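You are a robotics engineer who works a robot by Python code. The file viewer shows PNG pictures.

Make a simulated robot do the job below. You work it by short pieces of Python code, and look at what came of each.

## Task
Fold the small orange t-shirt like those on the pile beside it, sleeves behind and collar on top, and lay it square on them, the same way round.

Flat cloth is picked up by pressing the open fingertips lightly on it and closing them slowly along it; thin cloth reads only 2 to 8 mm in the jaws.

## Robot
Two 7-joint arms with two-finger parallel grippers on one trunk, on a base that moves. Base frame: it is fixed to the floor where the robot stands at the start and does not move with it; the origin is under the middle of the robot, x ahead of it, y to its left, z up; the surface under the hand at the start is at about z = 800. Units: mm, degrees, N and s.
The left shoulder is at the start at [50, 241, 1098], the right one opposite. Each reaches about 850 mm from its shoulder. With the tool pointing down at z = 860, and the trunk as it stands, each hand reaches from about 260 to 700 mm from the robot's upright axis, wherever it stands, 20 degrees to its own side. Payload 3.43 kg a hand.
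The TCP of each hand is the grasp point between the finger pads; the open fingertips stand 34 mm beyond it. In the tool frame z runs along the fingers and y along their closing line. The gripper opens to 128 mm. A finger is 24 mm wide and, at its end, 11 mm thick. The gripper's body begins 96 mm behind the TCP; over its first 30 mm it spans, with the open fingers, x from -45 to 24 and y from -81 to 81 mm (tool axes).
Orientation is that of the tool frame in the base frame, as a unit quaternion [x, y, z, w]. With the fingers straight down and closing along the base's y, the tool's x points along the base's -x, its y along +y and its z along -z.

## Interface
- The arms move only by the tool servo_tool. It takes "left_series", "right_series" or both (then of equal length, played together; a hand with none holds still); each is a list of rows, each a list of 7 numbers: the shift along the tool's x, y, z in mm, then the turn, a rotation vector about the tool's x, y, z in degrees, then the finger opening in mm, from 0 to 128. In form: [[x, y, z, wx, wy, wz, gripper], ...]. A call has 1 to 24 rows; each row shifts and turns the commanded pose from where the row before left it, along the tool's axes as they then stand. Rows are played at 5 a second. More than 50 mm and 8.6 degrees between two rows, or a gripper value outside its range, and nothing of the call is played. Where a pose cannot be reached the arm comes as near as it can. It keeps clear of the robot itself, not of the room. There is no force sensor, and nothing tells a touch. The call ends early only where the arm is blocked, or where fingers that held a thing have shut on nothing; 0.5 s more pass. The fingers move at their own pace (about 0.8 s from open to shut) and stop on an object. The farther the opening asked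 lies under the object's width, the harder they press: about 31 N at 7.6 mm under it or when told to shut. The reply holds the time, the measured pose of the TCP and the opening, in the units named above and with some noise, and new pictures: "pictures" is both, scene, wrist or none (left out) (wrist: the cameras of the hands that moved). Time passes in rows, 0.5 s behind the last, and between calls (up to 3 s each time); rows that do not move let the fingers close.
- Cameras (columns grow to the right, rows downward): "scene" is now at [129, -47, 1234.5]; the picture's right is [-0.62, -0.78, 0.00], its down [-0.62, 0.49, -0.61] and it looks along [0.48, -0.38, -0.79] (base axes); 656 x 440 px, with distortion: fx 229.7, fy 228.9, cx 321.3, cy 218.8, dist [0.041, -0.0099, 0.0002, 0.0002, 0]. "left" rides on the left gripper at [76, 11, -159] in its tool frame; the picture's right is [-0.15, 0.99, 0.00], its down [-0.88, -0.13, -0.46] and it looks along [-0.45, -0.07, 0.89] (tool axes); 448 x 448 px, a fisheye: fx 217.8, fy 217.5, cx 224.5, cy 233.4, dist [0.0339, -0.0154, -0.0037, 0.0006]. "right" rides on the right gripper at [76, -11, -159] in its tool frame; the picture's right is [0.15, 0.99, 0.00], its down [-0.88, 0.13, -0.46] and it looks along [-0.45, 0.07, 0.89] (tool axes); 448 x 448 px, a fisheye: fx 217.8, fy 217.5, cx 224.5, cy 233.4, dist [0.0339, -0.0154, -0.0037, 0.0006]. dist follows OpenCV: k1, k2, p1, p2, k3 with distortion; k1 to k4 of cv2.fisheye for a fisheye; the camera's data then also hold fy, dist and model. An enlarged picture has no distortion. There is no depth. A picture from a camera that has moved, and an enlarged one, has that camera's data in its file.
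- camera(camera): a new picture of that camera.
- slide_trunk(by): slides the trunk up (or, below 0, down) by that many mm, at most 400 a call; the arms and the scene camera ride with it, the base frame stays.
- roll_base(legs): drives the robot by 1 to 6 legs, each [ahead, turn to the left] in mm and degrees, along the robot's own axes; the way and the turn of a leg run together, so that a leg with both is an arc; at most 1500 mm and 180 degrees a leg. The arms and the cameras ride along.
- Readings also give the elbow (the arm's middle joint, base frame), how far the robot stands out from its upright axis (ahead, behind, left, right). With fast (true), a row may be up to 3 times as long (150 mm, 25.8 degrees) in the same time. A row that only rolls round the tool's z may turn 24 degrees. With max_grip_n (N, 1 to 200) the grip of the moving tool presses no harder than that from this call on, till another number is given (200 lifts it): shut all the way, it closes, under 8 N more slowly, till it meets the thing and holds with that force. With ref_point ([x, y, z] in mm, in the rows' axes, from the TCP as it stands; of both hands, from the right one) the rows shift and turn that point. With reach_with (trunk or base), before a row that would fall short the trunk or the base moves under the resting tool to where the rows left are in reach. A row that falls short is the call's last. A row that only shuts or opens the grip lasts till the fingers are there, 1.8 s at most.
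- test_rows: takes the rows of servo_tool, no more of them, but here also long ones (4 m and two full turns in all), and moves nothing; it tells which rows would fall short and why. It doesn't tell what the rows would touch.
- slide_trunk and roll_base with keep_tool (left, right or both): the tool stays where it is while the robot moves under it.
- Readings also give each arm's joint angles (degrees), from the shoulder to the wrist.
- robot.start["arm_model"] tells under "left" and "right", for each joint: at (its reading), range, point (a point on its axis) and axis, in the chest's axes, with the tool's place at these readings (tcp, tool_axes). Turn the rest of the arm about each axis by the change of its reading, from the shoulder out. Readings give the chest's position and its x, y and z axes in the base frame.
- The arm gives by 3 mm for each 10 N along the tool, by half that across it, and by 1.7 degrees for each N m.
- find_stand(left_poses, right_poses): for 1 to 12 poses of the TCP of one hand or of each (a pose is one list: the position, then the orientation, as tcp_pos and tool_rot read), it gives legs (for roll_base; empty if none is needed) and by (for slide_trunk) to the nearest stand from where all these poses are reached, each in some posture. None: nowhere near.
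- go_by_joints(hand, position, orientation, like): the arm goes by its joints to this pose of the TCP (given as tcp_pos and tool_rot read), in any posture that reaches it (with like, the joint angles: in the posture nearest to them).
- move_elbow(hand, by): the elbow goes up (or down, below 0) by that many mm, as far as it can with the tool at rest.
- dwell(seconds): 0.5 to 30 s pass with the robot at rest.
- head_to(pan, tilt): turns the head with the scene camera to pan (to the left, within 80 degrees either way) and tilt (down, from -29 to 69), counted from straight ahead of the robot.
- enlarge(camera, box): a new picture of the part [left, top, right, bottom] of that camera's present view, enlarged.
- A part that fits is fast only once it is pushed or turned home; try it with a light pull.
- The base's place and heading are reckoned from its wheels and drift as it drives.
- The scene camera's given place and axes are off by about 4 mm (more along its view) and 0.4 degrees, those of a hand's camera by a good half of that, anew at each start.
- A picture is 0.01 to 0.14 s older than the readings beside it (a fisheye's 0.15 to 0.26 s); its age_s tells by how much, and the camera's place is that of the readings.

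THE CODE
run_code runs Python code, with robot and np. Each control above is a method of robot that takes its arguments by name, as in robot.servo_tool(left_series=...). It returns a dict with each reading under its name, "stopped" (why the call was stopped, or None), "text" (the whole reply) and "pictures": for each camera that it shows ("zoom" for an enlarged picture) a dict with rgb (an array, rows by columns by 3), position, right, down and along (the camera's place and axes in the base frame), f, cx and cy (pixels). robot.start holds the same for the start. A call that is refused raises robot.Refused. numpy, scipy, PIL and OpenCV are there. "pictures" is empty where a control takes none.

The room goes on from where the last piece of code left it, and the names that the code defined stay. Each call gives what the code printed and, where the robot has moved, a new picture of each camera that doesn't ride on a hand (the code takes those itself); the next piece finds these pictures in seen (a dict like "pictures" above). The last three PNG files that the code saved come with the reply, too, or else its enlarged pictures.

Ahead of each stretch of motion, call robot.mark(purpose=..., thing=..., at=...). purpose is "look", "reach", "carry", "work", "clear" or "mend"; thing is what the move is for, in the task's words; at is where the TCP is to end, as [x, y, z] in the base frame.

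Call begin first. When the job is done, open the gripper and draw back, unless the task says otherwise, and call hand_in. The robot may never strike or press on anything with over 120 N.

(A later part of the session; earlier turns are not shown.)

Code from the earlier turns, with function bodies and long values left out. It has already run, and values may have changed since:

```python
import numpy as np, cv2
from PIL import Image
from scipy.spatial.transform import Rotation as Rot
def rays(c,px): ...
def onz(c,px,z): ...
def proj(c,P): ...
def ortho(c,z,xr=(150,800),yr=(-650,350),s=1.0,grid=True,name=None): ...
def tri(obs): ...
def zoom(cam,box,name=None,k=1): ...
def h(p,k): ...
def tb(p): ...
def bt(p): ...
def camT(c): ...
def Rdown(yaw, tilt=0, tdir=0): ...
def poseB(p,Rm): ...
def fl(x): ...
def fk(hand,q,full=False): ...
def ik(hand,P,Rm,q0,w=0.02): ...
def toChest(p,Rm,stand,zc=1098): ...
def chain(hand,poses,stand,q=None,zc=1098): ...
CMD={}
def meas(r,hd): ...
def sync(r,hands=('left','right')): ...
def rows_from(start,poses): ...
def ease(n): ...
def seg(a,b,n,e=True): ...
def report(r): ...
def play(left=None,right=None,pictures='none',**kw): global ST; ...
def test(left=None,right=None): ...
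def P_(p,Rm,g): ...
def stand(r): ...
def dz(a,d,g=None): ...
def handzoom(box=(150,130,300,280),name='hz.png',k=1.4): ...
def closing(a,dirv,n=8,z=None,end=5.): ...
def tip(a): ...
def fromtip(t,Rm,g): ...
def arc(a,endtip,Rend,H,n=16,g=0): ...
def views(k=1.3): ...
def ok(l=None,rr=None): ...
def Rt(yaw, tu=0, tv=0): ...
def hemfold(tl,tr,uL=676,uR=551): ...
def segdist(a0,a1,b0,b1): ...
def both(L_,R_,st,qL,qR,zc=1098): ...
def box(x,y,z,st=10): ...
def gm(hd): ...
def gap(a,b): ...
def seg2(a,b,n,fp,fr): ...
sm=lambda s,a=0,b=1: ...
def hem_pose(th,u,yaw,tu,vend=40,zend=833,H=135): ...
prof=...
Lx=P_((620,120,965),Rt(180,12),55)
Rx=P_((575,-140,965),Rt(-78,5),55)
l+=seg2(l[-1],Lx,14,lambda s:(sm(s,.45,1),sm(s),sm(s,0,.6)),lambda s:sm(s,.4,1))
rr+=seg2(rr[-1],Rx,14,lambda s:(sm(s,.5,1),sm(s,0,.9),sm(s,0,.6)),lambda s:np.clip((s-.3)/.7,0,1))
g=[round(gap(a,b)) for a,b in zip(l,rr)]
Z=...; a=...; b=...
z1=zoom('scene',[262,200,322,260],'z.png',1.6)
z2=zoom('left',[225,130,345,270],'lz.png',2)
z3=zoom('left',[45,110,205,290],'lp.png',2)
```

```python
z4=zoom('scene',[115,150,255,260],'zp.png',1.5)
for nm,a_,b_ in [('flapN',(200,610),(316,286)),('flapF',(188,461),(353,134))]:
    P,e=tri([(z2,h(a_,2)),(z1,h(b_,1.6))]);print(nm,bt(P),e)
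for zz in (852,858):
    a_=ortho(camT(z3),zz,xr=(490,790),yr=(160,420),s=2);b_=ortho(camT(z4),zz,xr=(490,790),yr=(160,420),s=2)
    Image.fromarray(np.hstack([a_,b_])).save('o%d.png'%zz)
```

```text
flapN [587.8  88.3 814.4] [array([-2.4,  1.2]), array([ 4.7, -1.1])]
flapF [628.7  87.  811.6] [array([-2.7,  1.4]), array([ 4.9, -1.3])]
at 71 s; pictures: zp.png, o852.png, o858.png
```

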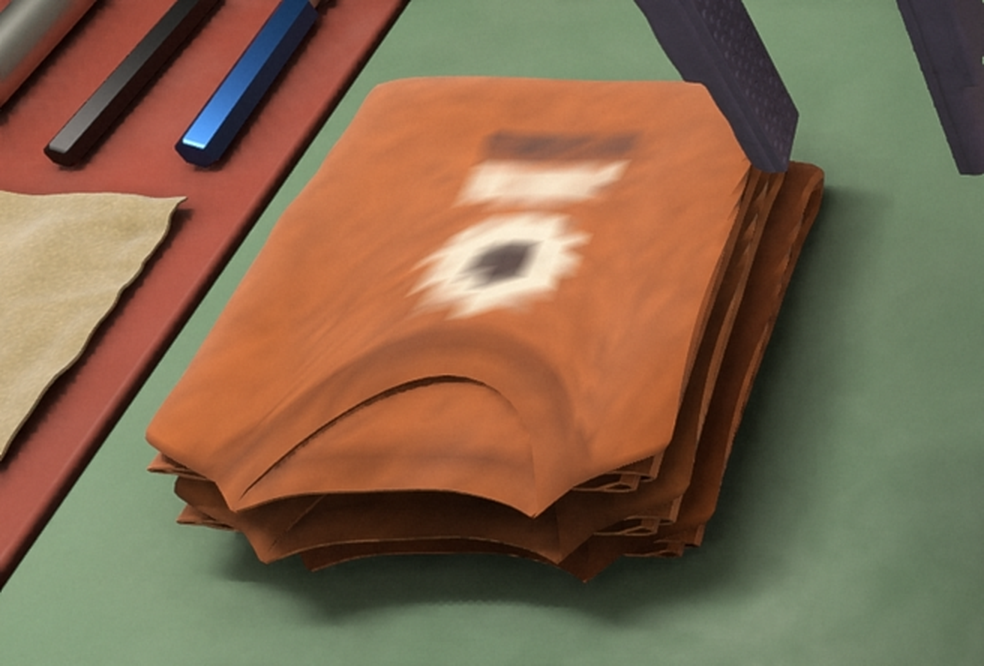

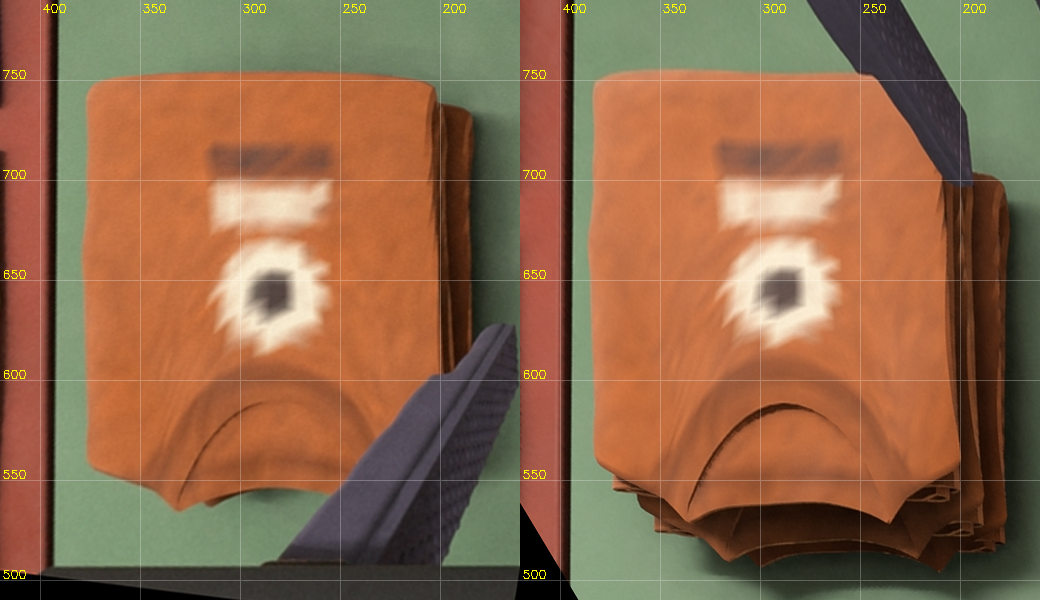

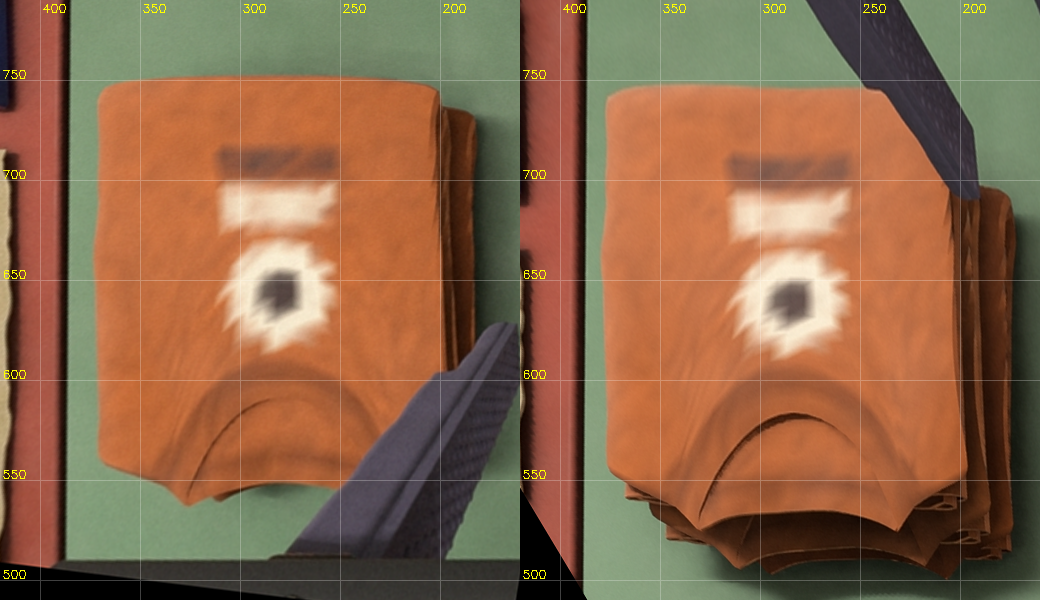

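```python
def pair(c,psi,tv,g,half=61.5,tuL=24,tuR=2):
    Rz=Rot.from_euler('z',psi,degrees=True).as_matrix();c=np.array(c,float)
    return fromtip(c+Rz@[-half,0,0],Rz@Rt(180,tuL,tv),g),fromtip(c+Rz@[half,0,0],Rz@Rt(180,tuR,tv),g)
keys=[pair((614.5,63,850),0,-7,58),pair((614.5,40,803),0,-7,0),pair((614.5,20,920),0,0,0),pair((620,30,1020),-10,5,0),pair((660,130,1060),-45,12,0),pair((700,230,1060),-75,25,0),pair((745,290,1050),-90,35,0),pair((680,290,970),-90,35,0),pair((582,290,875),-90,35,0),pair((525,290,880),-90,5,0)]
print([round(gap(*k)) for k in keys])
for hh in (20,27):
    print(hh)
    qL,_=ik('left',*toChest(keys[0][0][0],keys[0][0][1],(130,-20,hh)),np.array([110,40,-110,110,-78,70,70.]))
    qR,_=ik('right',*toChest(keys[0][1][0],keys[0][1][1],(130,-20,hh)),np.array([105,10,-96,80,-77,88,60.]))
    both([k[0] for k in keys],[k[1] for k in keys],(130,-20,hh),qL,qR)
```

```text
[35, 35, 35, 35, 35, 35, 35, 35, 35, 35]
20
[539.  67. 881.] e 0 0 [ 107.   12. -106.  113. -104.   62.   88.] [ 101.   15. -104.   70.  -80.   89.   74.] fore-fore 211 f-h 224 202
[539.  44. 834.] e 0 0 [ 101.    7. -110.  110. -111.   61.   93.] [  97.   19. -107.   75.  -84.   84.   75.] fore-fore 213 f-h 224 205
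[539.  20. 951.] e 0 0 [113.   1. -97. 103. -93.  75.  85.] [ 107.   29. -100.   82.  -77.   90.   72.] fore-fore 209 f-h 224 200
[ 545.   40. 1051.] e 0 0 [120.   5. -88.  97. -84.  84.  64.] [116.  29. -95.  76. -71.  97.  79.] fore-fore 217 f-h 224 204
[ 602.  179. 1090.] e 0 0 [113.  25. -83.  91. -82.  83.   2.] [119.  17. -97.  64. -72.  94. 112.] fore-fore 225 f-h 224 213
[ 668.  299. 1088.] e 0 0 [104.  32. -78.  72. -79.  79. -58.] [ 121.    2. -102.   58.  -81.   86.  149.] fore-fore 225 f-h 224 214
[ 727.  365. 1075.] e 0 0 [ 99.  25. -72.  43. -74.  78. -98.] [ 116.  -19. -109.   31.  -87.   86.  158.] fore-fore 223 f-h 222 214
[662. 365. 995.] e 0 15 [ 88.  44. -73.  75. -76.  68. -89.] [ 131.  -21. -138.   59.  -55.   66.  170.] fore-fore 229 f-h 228 217
[564. 365. 900.] e 0 72 [ 77.  63. -77. 101. -78.  54. -86.] [ 134.  -21. -139.   77.  -45.   52.  170.] fore-fore 267 f-h 263 252
[522. 365. 911.] e 0 2 [ 87.  52. -81.  86. -70.  86. -77.] [ 128.  -21. -134.   68.  -33.   65.  170.] fore-fore 226 f-h 225 215
27
[539.  67. 881.] e 0 0 [ 106.    4. -105.  106. -101.   60.   82.] [ 102.   26. -105.   81.  -81.   89.   79.] fore-fore 217 f-h 224 208
[539.  44. 834.] e 0 0 [ 101.   -1. -109.  104. -108.   58.   87.] [  99.   30. -108.   85.  -84.   84.   80.] fore-fore 218 f-h 224 210
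[539.  20. 951.] e 0 0 [113.  -6. -96.  98. -92.  73.  79.] [ 109.   40. -101.   91.  -77.   91.   77.] fore-fore 215 f-h 224 205
[ 545.   40. 1051.] e 0 0 [120.  -2. -87.  92. -83.  82.  58.] [118.  40. -97.  85. -71.  98.  83.] fore-fore 221 f-h 224 208
[ 602.  179. 1090.] e 0 0 [112.  16. -82.  83. -81.  81.  -3.] [122.  29. -98.  74. -73.  94. 118.] fore-fore 225 f-h 224 213
[ 668.  299. 1088.] e 0 0 [103.  20. -76.  61. -79.  79. -63.] [ 123.   13. -103.   69.  -82.   88.  155.] fore-fore 225 f-h 224 214
[ 727.  365. 1075.] e 0 0 [ 102.    4.  -70.   13.  -74.   82. -113.] [ 119.   -5. -109.   49.  -89.   88.  167.] fore-fore 207 f-h 207 213
[662. 365. 995.] e 0 21 [ 89.  31. -72.  64. -76.  69. -93.] [ 135.  -17. -145.   65.  -49.   64.  170.] fore-fore 219 f-h 218 209
[564. 365. 900.] e 0 70 [ 77.  51. -75.  93. -80.  57. -88.] [ 138.  -21. -145.   80.  -39.   52.  170.] fore-fore 242 f-h 239 232
[522. 365. 911.] e 0 0 [ 87.  39. -80.  77. -71.  88. -80.] [ 134.  -17. -141.   77.  -26.   59.  170.] fore-fore 225 f-h 224 214
at 71 s; pictures: none, as the robot has not moved
```

```python
def pair(c,psi,tv,g,half=62,tuL=21,tuR=-13):
    Rz=Rot.from_euler('z',psi,degrees=True).as_matrix();c=np.array(c,float)
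    return fromtip(c+Rz@[-half,0,0],Rz@Rt(180,tuL,tv),g),fromtip(c+Rz@[half,0,0],Rz@Rt(0,tuR,tv),g)
keys=[pair((614.5,63,850),0,-7,58),pair((614.5,40,803),0,-7,0),pair((614.5,20,920),0,0,0),pair((620,30,1020),-10,5,0),pair((660,130,1060),-45,12,0),pair((700,230,1060),-75,25,0),pair((750,290,1050),-90,35,0),pair((680,290,970),-90,35,0),pair((582,290,875),-90,35,0),pair((525,290,880),-90,5,0)]
print([round(gap(*k)) for k in keys])
for hh in (18,23):
    print(hh)
    qL,_=ik('left',*toChest(keys[0][0][0],keys[0][0][1],(130,-20,hh)),np.array([110,40,-110,110,-78,70,70.]))
    qR,_=ik('right',*toChest(keys[0][1][0],keys[0][1][1],(130,-20,hh)),np.array([105,10,-96,80,-77,88,-100.]))
    both([k[0] for k in keys],[k[1] for k in keys],(130,-20,hh),qL,qR)
```

```text
[41, 41, 41, 41, 41, 41, 41, 41, 41, 41]
18
[540.  67. 882.] e 0 0 [ 108.   14. -106.  112.  -99.   62.   85.] [  94.    3.  -99.   40.  -74.  101. -124.] fore-fore 217 f-h 272 208
[540.  44. 835.] e 0 0 [ 102.    8. -110.  109. -106.   60.   90.] [  91.    9. -100.   47.  -76.   96. -123.] fore-fore 224 f-h 272 218
[540.  20. 952.] e 0 0 [114.   2. -98. 102. -89.  75.  83.] [ 101.   19.  -94.   57.  -70.  102. -121.] fore-fore 225 f-h 272 214
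[ 546.   40. 1052.] e 0 0 [121.   6. -89.  96. -80.  85.  62.] [ 109.   20.  -90.   53.  -65.  107. -114.] fore-fore 243 f-h 272 224
[ 603.  178. 1091.] e 0 0 [115.  26. -85.  90. -80.  85.   2.] [113.  18. -90.  55. -65.  94. -77.] fore-fore 282 f-h 272 267
[ 668.  298. 1089.] e 0 0 [107.  35. -81.  75. -80.  79. -55.] [117.  13. -95.  68. -80.  77. -33.] fore-fore 282 f-h 272 267
[ 732.  364. 1076.] e 0 0 [100.  29. -76.  49. -75.  76. -94.] [ 117.   -2. -102.   57.  -91.   73.  -15.] fore-fore 282 f-h 272 267
[662. 364. 996.] e 0 0 [ 91.  48. -77.  80. -78.  66. -84.] [ 115.    1. -106.   79.  -99.   70.    6.] fore-fore 282 f-h 272 267
[564. 364. 901.] e 0 0 [ 81.  67. -82. 105. -82.  52. -81.] [ 110.   -5. -110.   96. -110.   72.   31.] fore-fore 282 f-h 272 267
[522. 364. 912.] e 0 0 [ 90.  55. -85.  90. -71.  85. -74.] [102.   2. -95.  86. -85.  74.  11.] fore-fore 282 f-h 272 267
23
[540.  67. 882.] e 0 0 [ 107.    8. -106.  107.  -97.   61.   81.] [  95.   14.  -99.   52.  -73.   99. -118.] fore-fore 235 f-h 272 225
[540.  44. 835.] e 0 0 [ 102.    3. -109.  104. -104.   59.   86.] [  92.   19. -101.   58.  -75.   94. -118.] fore-fore 239 f-h 272 232
[540.  20. 952.] e 0 0 [114.  -3. -97.  98. -88.  74.  79.] [ 102.   28.  -95.   66.  -69.  101. -117.] fore-fore 237 f-h 272 225
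[ 546.   40. 1052.] e 0 0 [121.   0. -88.  91. -80.  84.  59.] [ 110.   29.  -91.   62.  -64.  106. -109.] fore-fore 253 f-h 272 234
[ 603.  178. 1091.] e 0 0 [114.  19. -84.  85. -80.  84.  -1.] [115.  27. -91.  63. -65.  93. -73.] fore-fore 282 f-h 272 267
[ 668.  298. 1089.] e 0 0 [106.  26. -80.  68. -80.  79. -58.] [118.  20. -96.  75. -81.  77. -29.] fore-fore 282 f-h 272 267
[ 732.  364. 1076.] e 0 0 [ 101.   18.  -74.   36.  -75.   77. -100.] [ 118.    6. -103.   65.  -93.   74.  -11.] fore-fore 279 f-h 271 267
[662. 364. 996.] e 0 0 [ 91.  39. -76.  73. -78.  67. -87.] [ 115.    7. -106.   85. -101.   72.   10.] fore-fore 282 f-h 272 267
[564. 364. 901.] e 0 0 [ 80.  58. -80. 100. -83.  54. -82.] [ 110.    1. -110.  100. -111.   75.   34.] fore-fore 282 f-h 272 267
[522. 364. 912.] e 0 0 [ 90.  46. -84.  84. -72.  86. -76.] [102.   8. -96.  91. -87.  75.  16.] fore-fore 282 f-h 272 267
at 71 s; pictures: none, as the robot has not moved
```

```python
A,B=pair((614.5,63,858),0,-7,58)
robot.mark(purpose='reach',thing='open end (collar and hem) of the folded t-shirt',at=fl(tb(A[0])))
r=robot.roll_base(legs=[[0,23]]);ST=r
print(r['stopped'],stand(r));sync(r)
l=seg2(CMD['left'],A,12,lambda s:(sm(s),sm(s,.05,1),sm(s,.2,1)),lambda s:sm(s,0,.9))
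rr=seg2(CMD['right'],B,12,lambda s:(sm(s,0,.8),sm(s,.2,1),sm(s,.2,1)),lambda s:sm(s,0,.95))
g=[round(gap(a,b)) for a,b in zip(l,rr)];print(g,[round(tip(a)[2]) for a in l])
if not r['stopped'] and min(g)>20 and ok(l,rr):
    r=play(l,rr);a,b=views()
    a_=ortho(camT(a),812,xr=(500,730),yr=(-160,130),s=2.4);b_=ortho(camT(b),812,xr=(500,730),yr=(-160,130),s=2.4)
    Image.fromarray(np.hstack([a_,b_])).save('o.png')
    handzoom((140,90,310,260))
```

```text
None (np.float64(130.38365884928749), np.float64(-20.015531596053478), 19.0)
[88, 83, 74, 61, 52, 53, 55, 38, 35, 39, 41, 41] [932, 932, 929, 923, 916, 907, 897, 887, 878, 870, 863, 858]
every row is in reach
t 75.7 stopped None chest [ 130.3  -19.6 1098.8]
left [540.5  66.6 889.2] err [ 0.2 -0.3 -0.3] ang 0.2 grip 57.4 [ 111.   12. -108.  110.  -96.   60.   84.]
right [684.1  67.6 890.5] err [-0.   0.5 -0.4] ang 0.3 grip 57.7 [  94.    5.  -96.   42.  -76.  102. -123.]
at 76 s; pictures: scene, hands.png, o.png, hz.png
```

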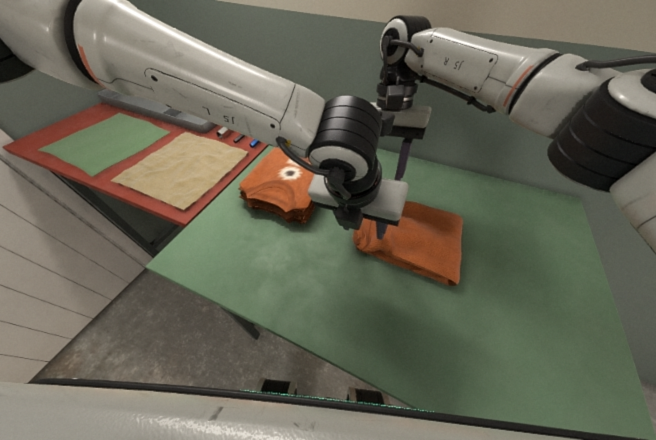

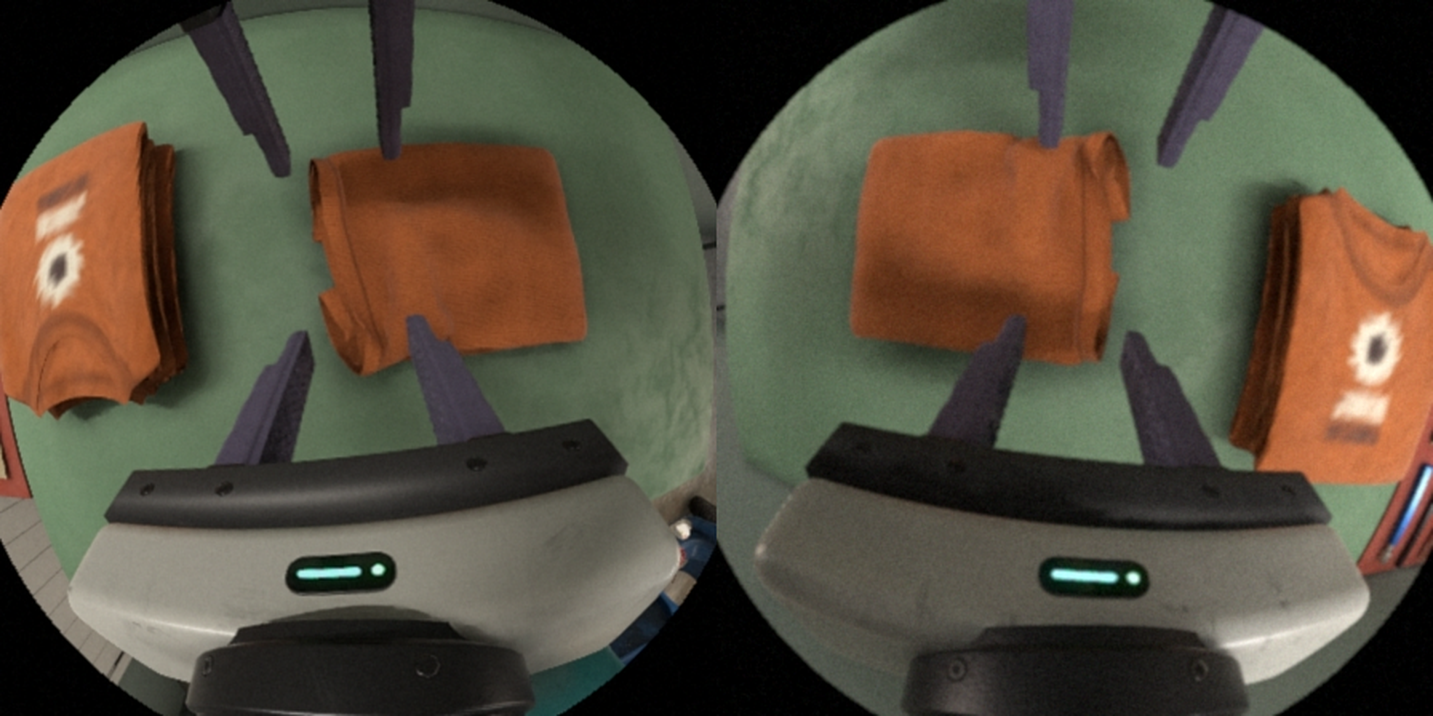

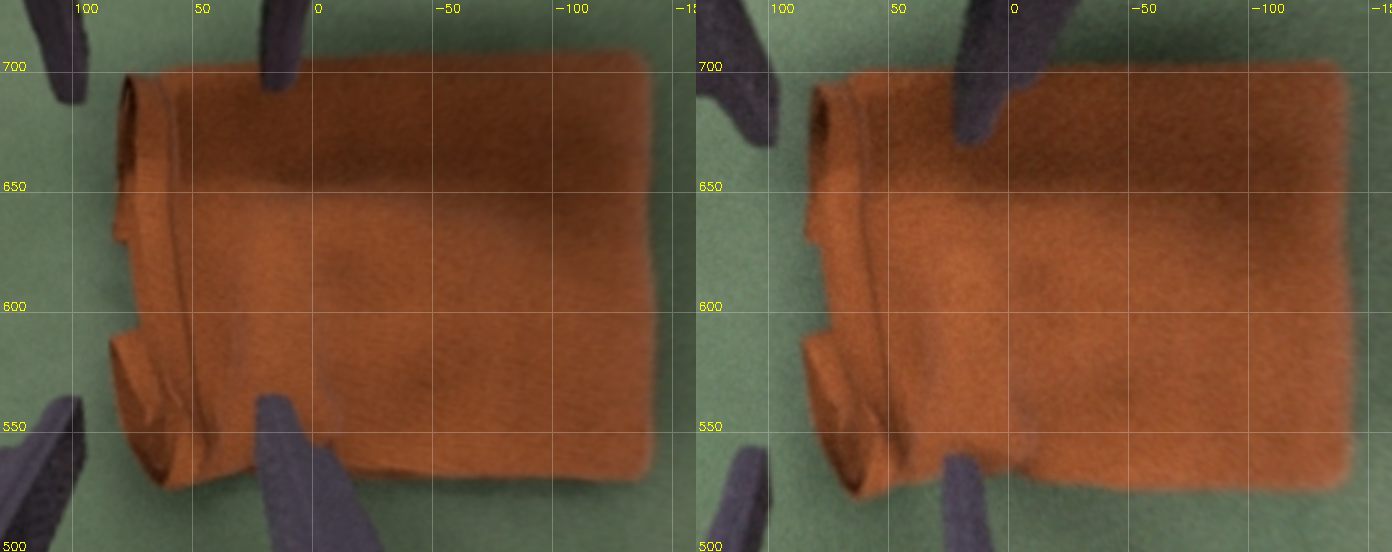

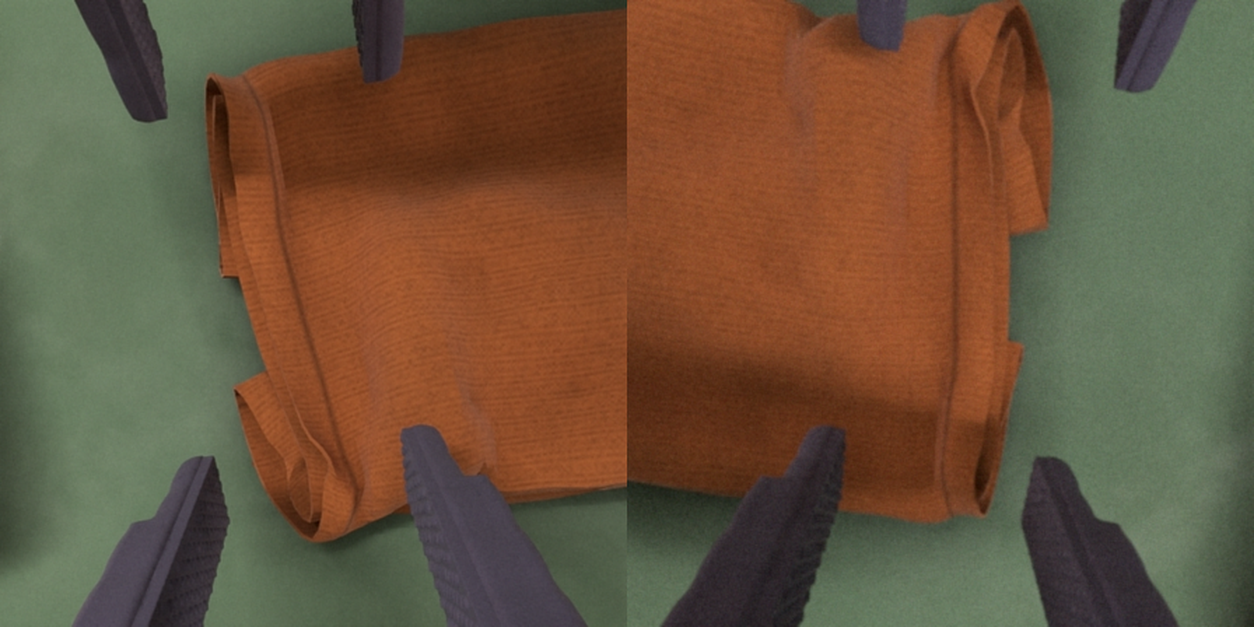

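```python
def pz(c,tv,g,zL,zR):
    A,B=pair((c[0],c[1],0),0,tv,g);return dz(A,zL),dz(B,zR)
A,B=pz((616,61),-4.3,58,802.5,801.5)
l=seg(CMD['left'],A,5);rr=seg(CMD['right'],B,5)
gs=[58]+list(np.linspace(58,0,11))[1:]+[0,0]
for i,g in enumerate(gs):
    w=max(gs[max(i-1,0)],12)
    tv=-min(10,np.degrees(np.arcsin(5.2/(w+11))))
    up=1.0*(58-w)/46
    A,B=pz((616,32+w/2),tv,g,802.5+up,801.5+up);l.append(A);rr.append(B)
if ok(l,rr):
    r=play(l,rr);handzoom((130,70,320,260));a,b=views()
```

```text
every row is in reach
t 84.7 stopped None chest [ 128.8  -19.5 1098. ]
left [542.8  44.9 840.5] err [1.  1.4 5.7] ang 0.8 grip 8.0 [ 105.    9. -112.  109. -105.   55.   90.]
right [684.7  45.7 840.8] err [-0.9  2.   5.7] ang 0.4 grip 8.0 [  90.    8.  -99.   46.  -78.   99. -123.]
at 85 s; pictures: scene, hz.png, hands.png
```

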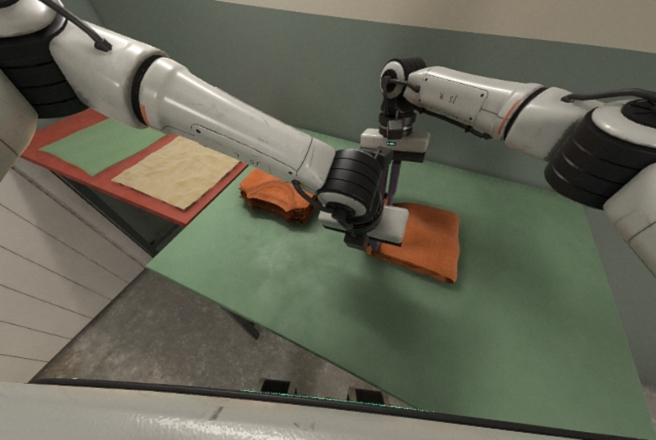

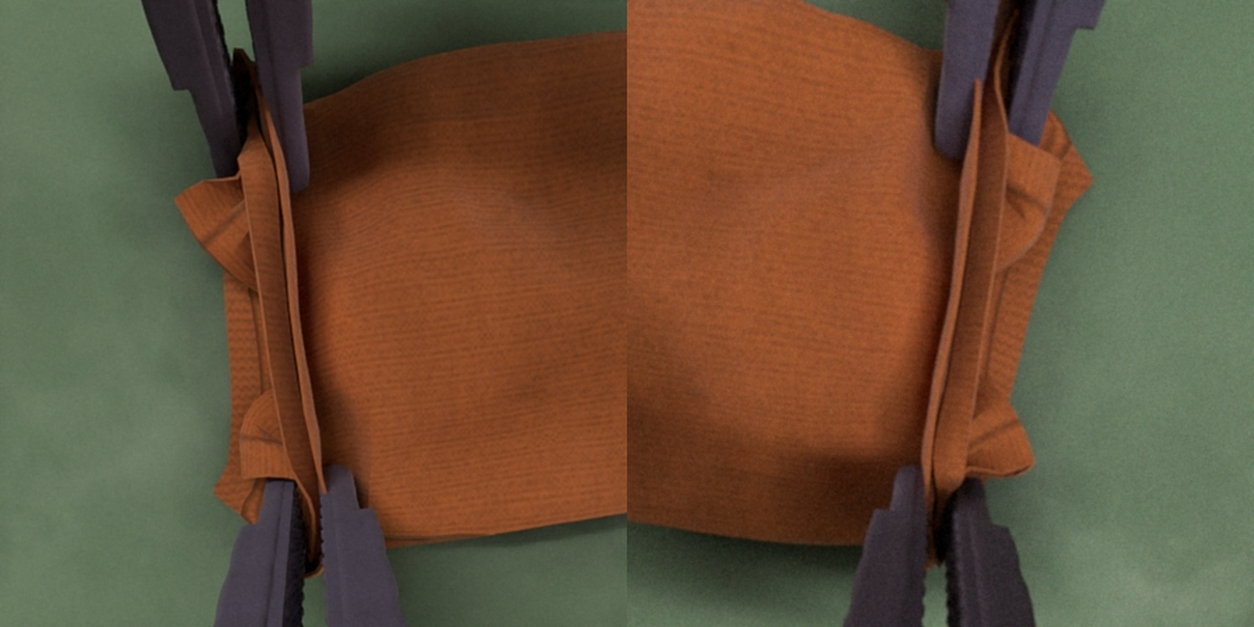

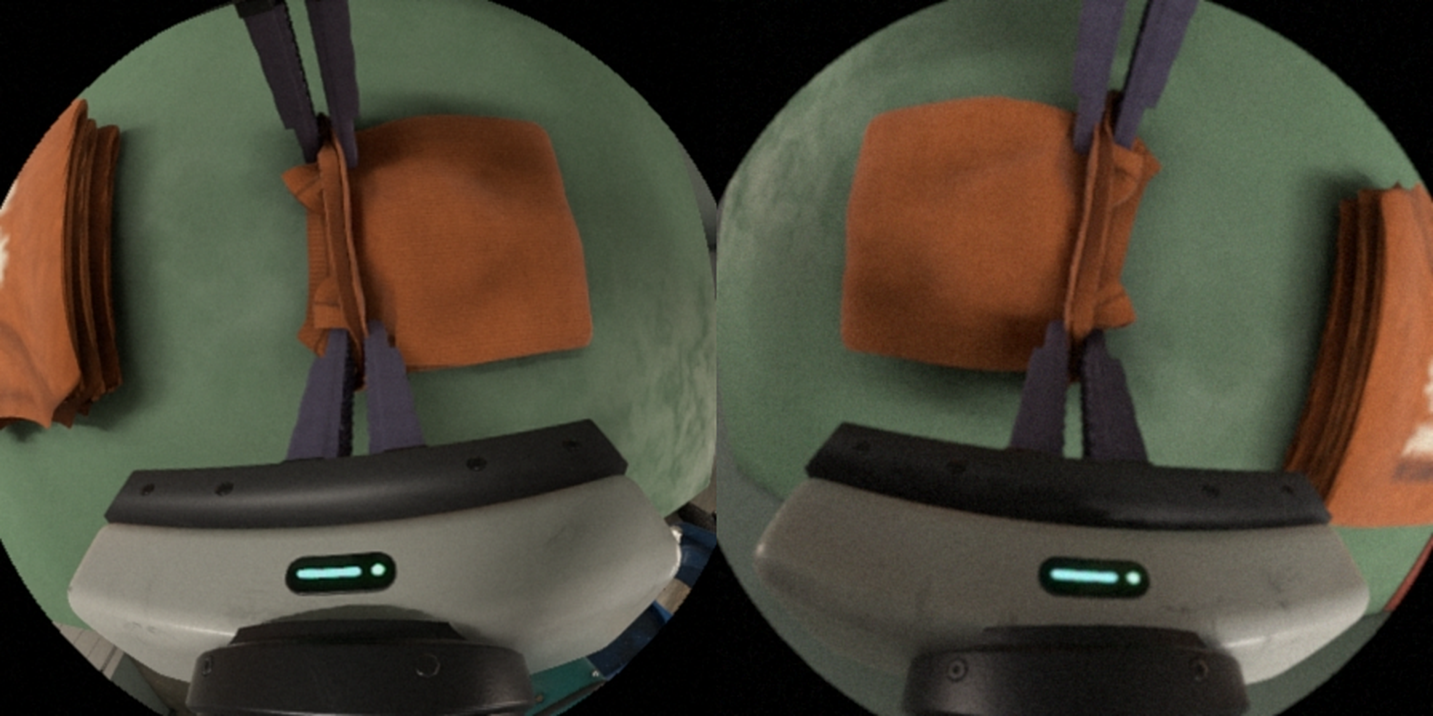

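```python
report(ST)
a1=zoom('left',[175,175,255,255]);a2=zoom('right',[200,55,290,145])
b1=zoom('right',[195,165,275,245]);b2=zoom('left',[160,65,250,155])
def pair_img(x,y,name,k=1.6):
    im=Image.fromarray(np.hstack([x['rgb'],y['rgb']]));im.resize((int(im.width*k),int(im.height*k)),Image.LANCZOS).save(name)
pair_img(a1,a2,'near.png');pair_img(b1,b2,'far.png')
zoom('scene',[345,205,415,275],'z.png',1.6)
print(bt(onz(a1,[(70,200)],803)))
```

```text
t 84.7 stopped None chest [ 128.8  -19.5 1098. ]
left [542.8  44.9 840.5] err [1.  1.4 5.7] ang 0.8 grip 8.0 [ 105.    9. -112.  109. -105.   55.   90.]
right [684.7  45.7 840.8] err [-0.9  2.   5.7] ang 0.4 grip 8.0 [  90.    8.  -99.   46.  -78.   99. -123.]
[[563.3  74.7 803. ]]
at 85 s; pictures: near.png, far.png, z.png
```

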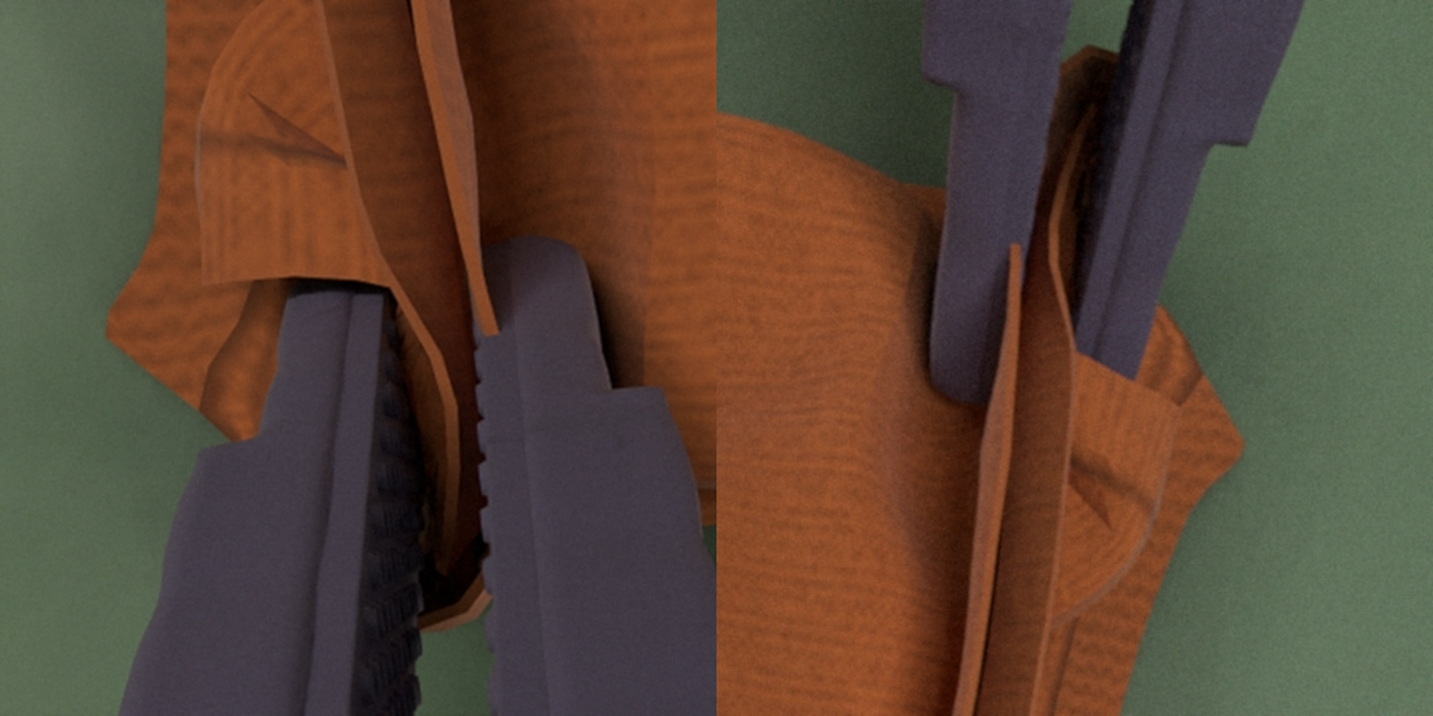

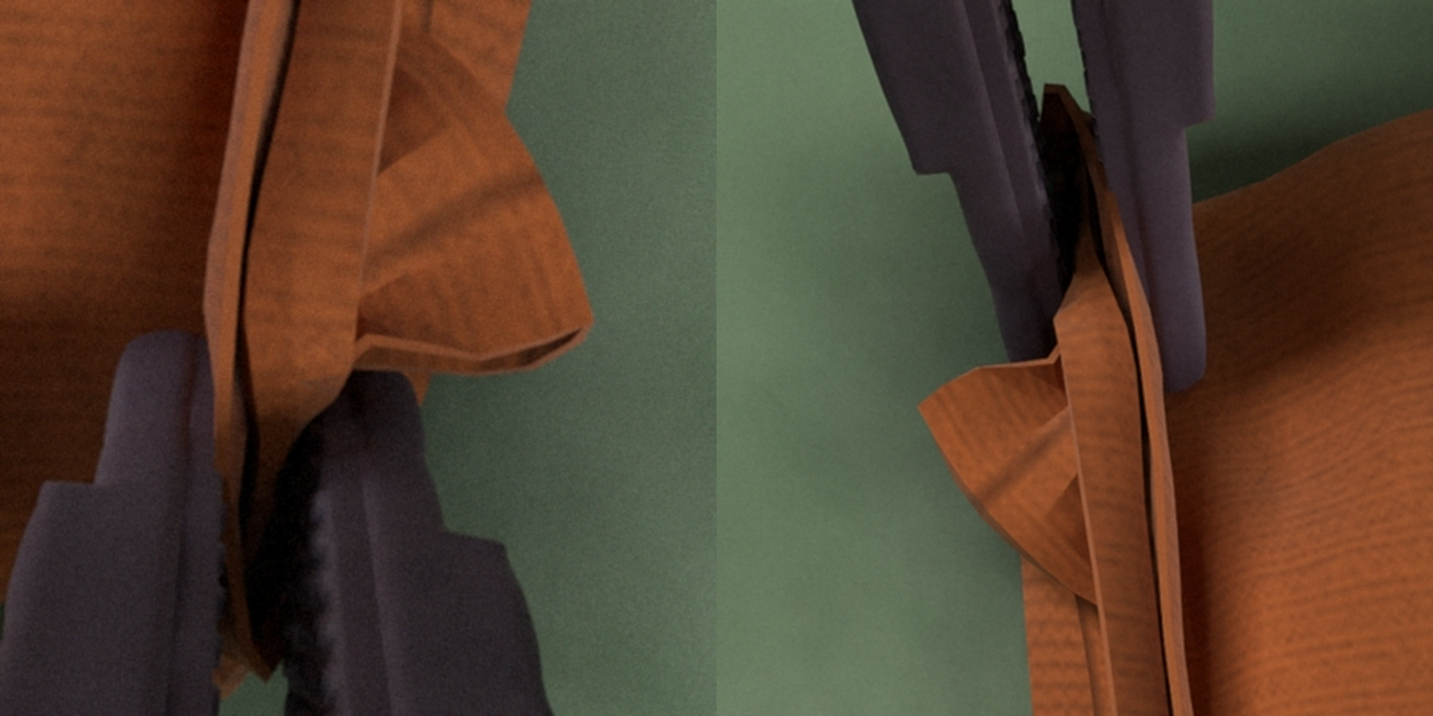

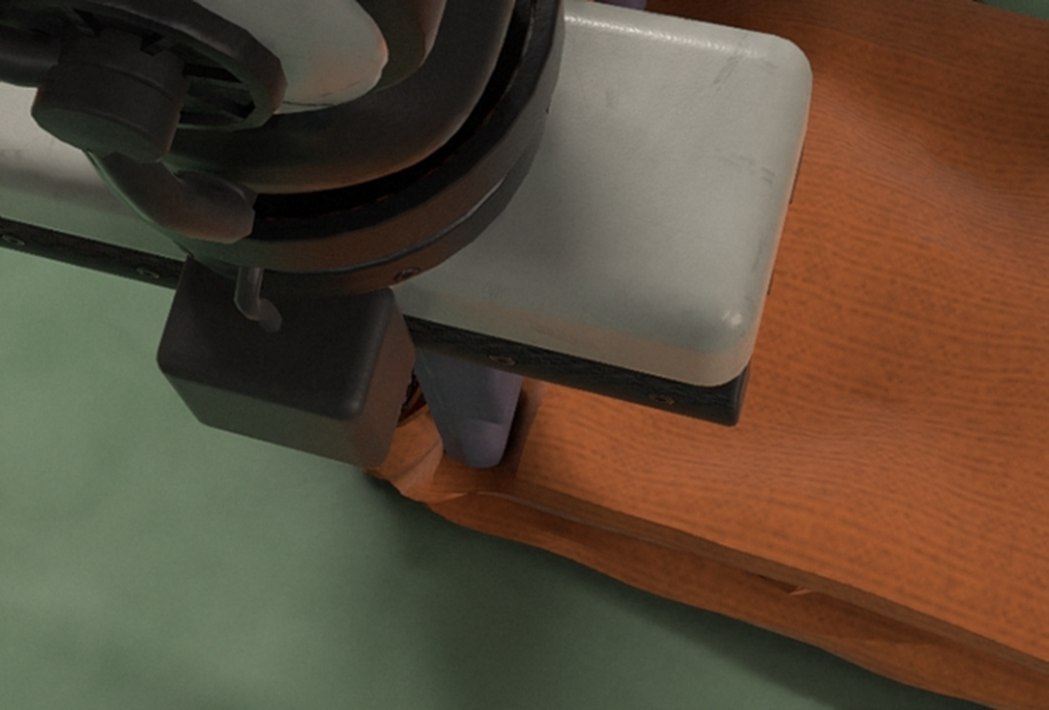

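```python
robot.mark(purpose='carry',thing='folded t-shirt',at=fl(tb((582,352,900))))
A,B=pz((616,33),-8,0,858,857)
l=seg(CMD['left'],A,5);rr=seg(CMD['right'],B,5)
if ok(l,rr):
    r=play(l,rr);handzoom((130,70,320,260))
    zoom('scene',[330,190,470,300],'z.png',1.6)
```

```text
every row is in reach
t 86.4 stopped None chest [ 130.3  -19.7 1098.1]
left [542.3  37.8 889.5] err [0.4 0.4 0.1] ang 0.2 grip 7.0 [ 110.    8. -107.  108.  -96.   60.   86.]
right [685.2  38.1 889.9] err [-0.4  0.5  0.1] ang 0.4 grip 7.3 [  95.   11.  -96.   50.  -76.  103. -121.]
at 86 s; pictures: scene, hz.png, z.png
```

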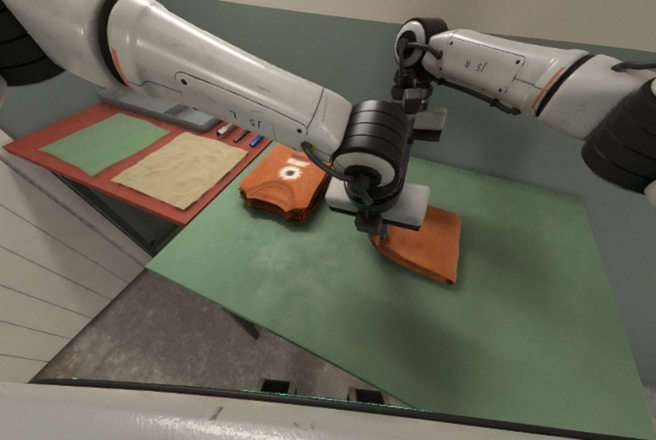

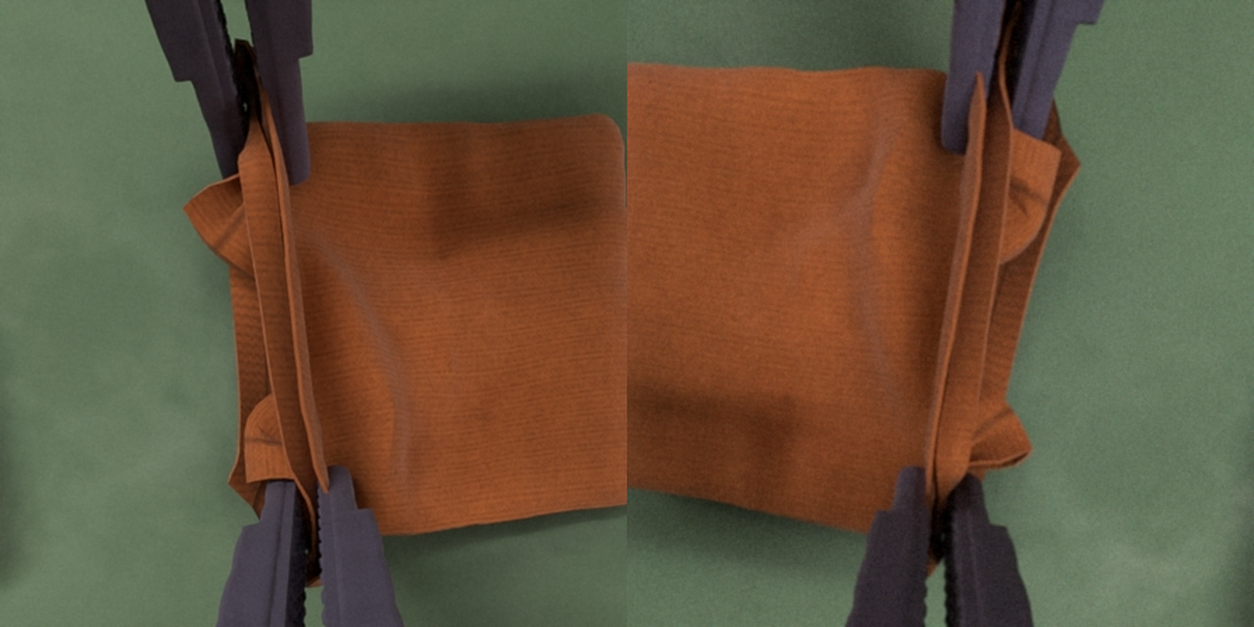

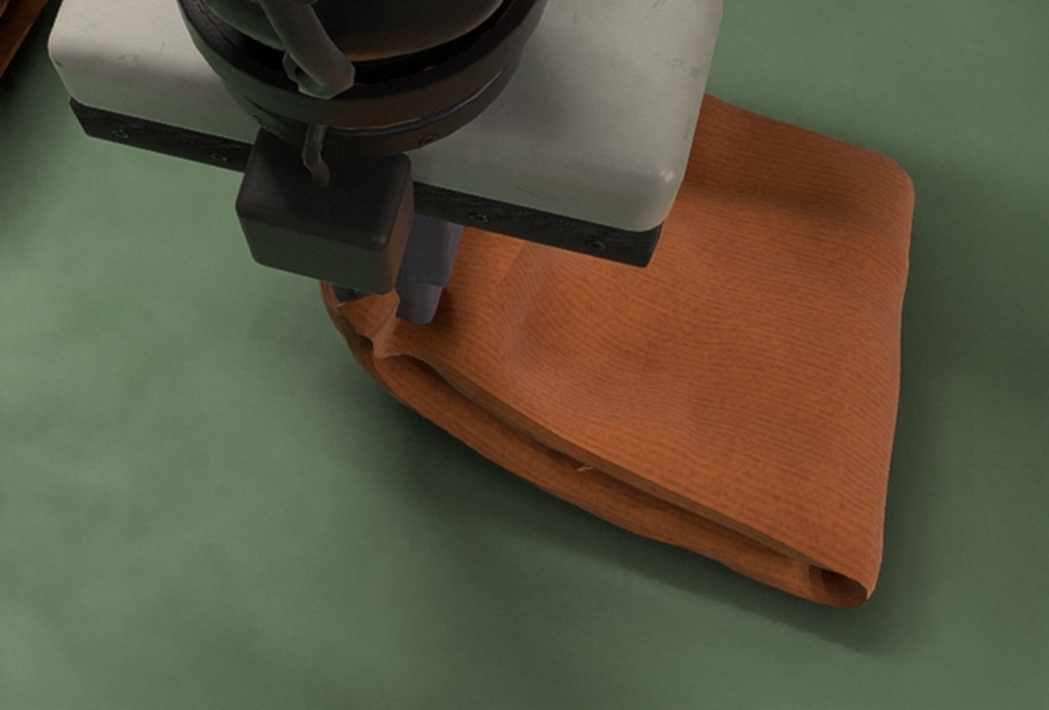

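```python
A,B=pz((616,5),0,0,965,964)
l=seg(CMD['left'],A,7);rr=seg(CMD['right'],B,7)
if ok(l,rr):
    r=play(l,rr);handzoom((130,70,320,260))
    zoom('scene',[300,150,480,300],'z.png',1.6)
```

```text
every row is in reach
t 88.3 stopped None chest [ 130.4  -19.6 1098.1]
left [541.6   5.6 996.7] err [-0.2  0.6 -0. ] ang 0.2 grip 6.6 [121.  -1. -96.  97. -81.  76.  79.]
right [685.2   5.3 997.5] err [-0.4  0.3  0.4] ang 0.1 grip 7.0 [ 104.   22.  -91.   58.  -70.  108. -121.]
at 89 s; pictures: scene, hz.png, z.png
```

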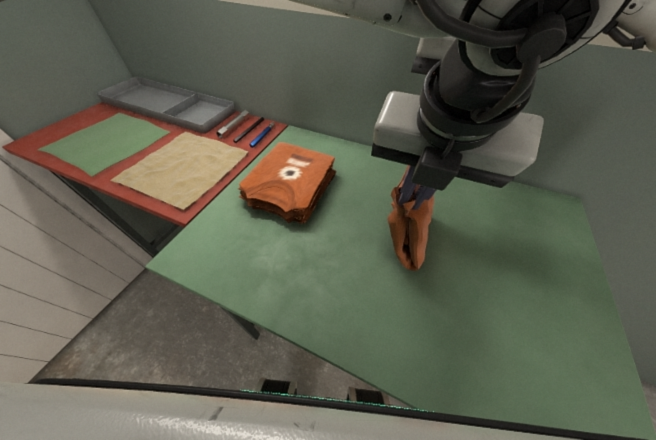

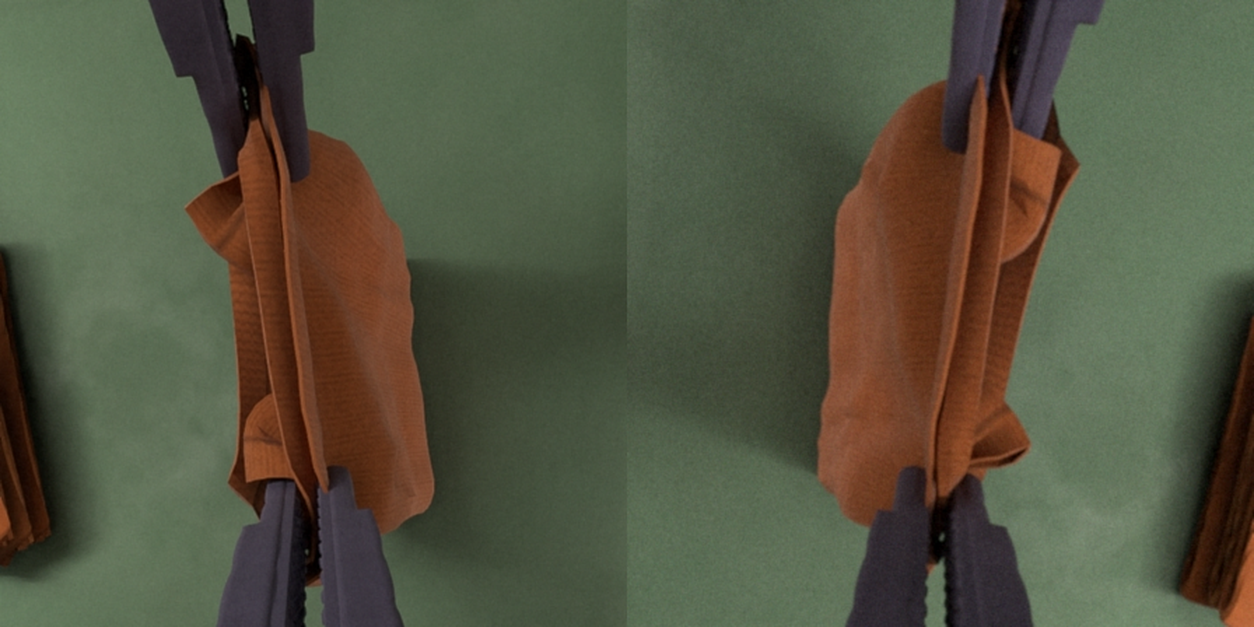

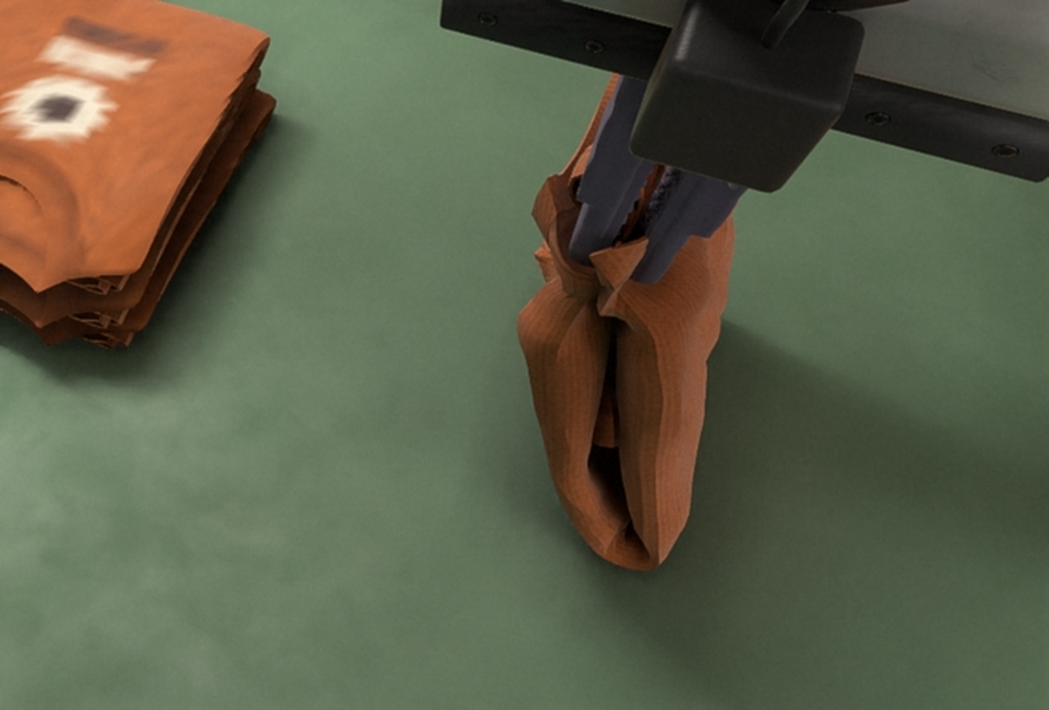

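```python
from scipy.interpolate import PchipInterpolator
def path(K,n,ts=None):
    K=np.array(K,float)
    if ts is None:
        d=np.linalg.norm(np.diff(K[:,:3],axis=0),axis=1);ts=np.concatenate([[0],np.cumsum(d)])/d.sum()
    f=PchipInterpolator(ts,K);Ls=[];Rs=[]
    for s in ease(n):
        k=f(s);A,B=pair(k[:3],k[3],k[4],0);Ls.append(A);Rs.append(dz(B,-1))
    return Ls,Rs
l,rr=path([(616,5,965,0,0),(622,35,1035,-10,2),(665,145,1062,-46,9),(720,255,1060,-80,19),(745,290,1050,-90,24)],22)
print(max(np.linalg.norm(x[3:6]) for x in rows_from(CMD['left'],l)))
l2,r2=path([(745,290,1050,-90,24),(735,290,1010,-90,28),(670,290,960,-90,33),(582,290,878,-90,35)],2)
if ok(l+l2,rr+r2):
    r=play(l,rr);a,b=views()
    Z=zoom('scene',[200,60,400,260],'z.png',1.5)
```

```text
7.190522992022006
left hand would fall short: row 22 (row 22: the arm is stretched; short by 4.0 mm and 1.0 degrees; another posture of the arm reaches the last pose; with reach_with the robot looks for a place from which the rows are in reach)
at 89 s; pictures: scene
```

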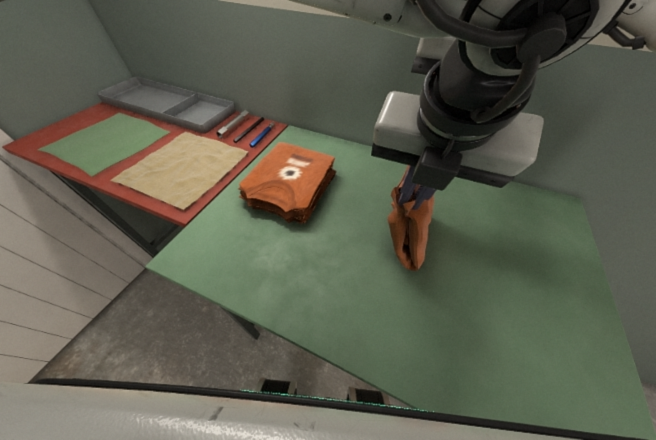

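```python
l,rr=path([(616,5,965,0,0),(622,35,1035,-10,2),(665,145,1062,-46,11),(718,255,1060,-80,24),(742,290,1050,-90,31)],23)
print(max(np.linalg.norm(x[3:6]) for x in rows_from(CMD['left'],l)))
A,B=pair((582,290,878),-90,33,0)
if ok(l+[A],rr+[B]):
    r=play(l,rr);a,b=views()
    Z=zoom('scene',[200,60,400,260],'z.png',1.5)
```

```text
6.990049675953044
every row is in reach
t 93.7 stopped None chest [ 130.2  -19.7 1098.3]
left [ 725.2  364.8 1077.4] err [-0.5  0.6  0.2] ang 0.3 grip 6.3 [102.  25. -77.  42. -74.  80. -95.]
right [ 724.3  220.8 1077.5] err [-0.6  0.5  0.1] ang 0.1 grip 6.6 [ 118.   -2. -104.   55.  -84.   73.  -17.]
at 95 s; pictures: scene, hands.png, z.png
```

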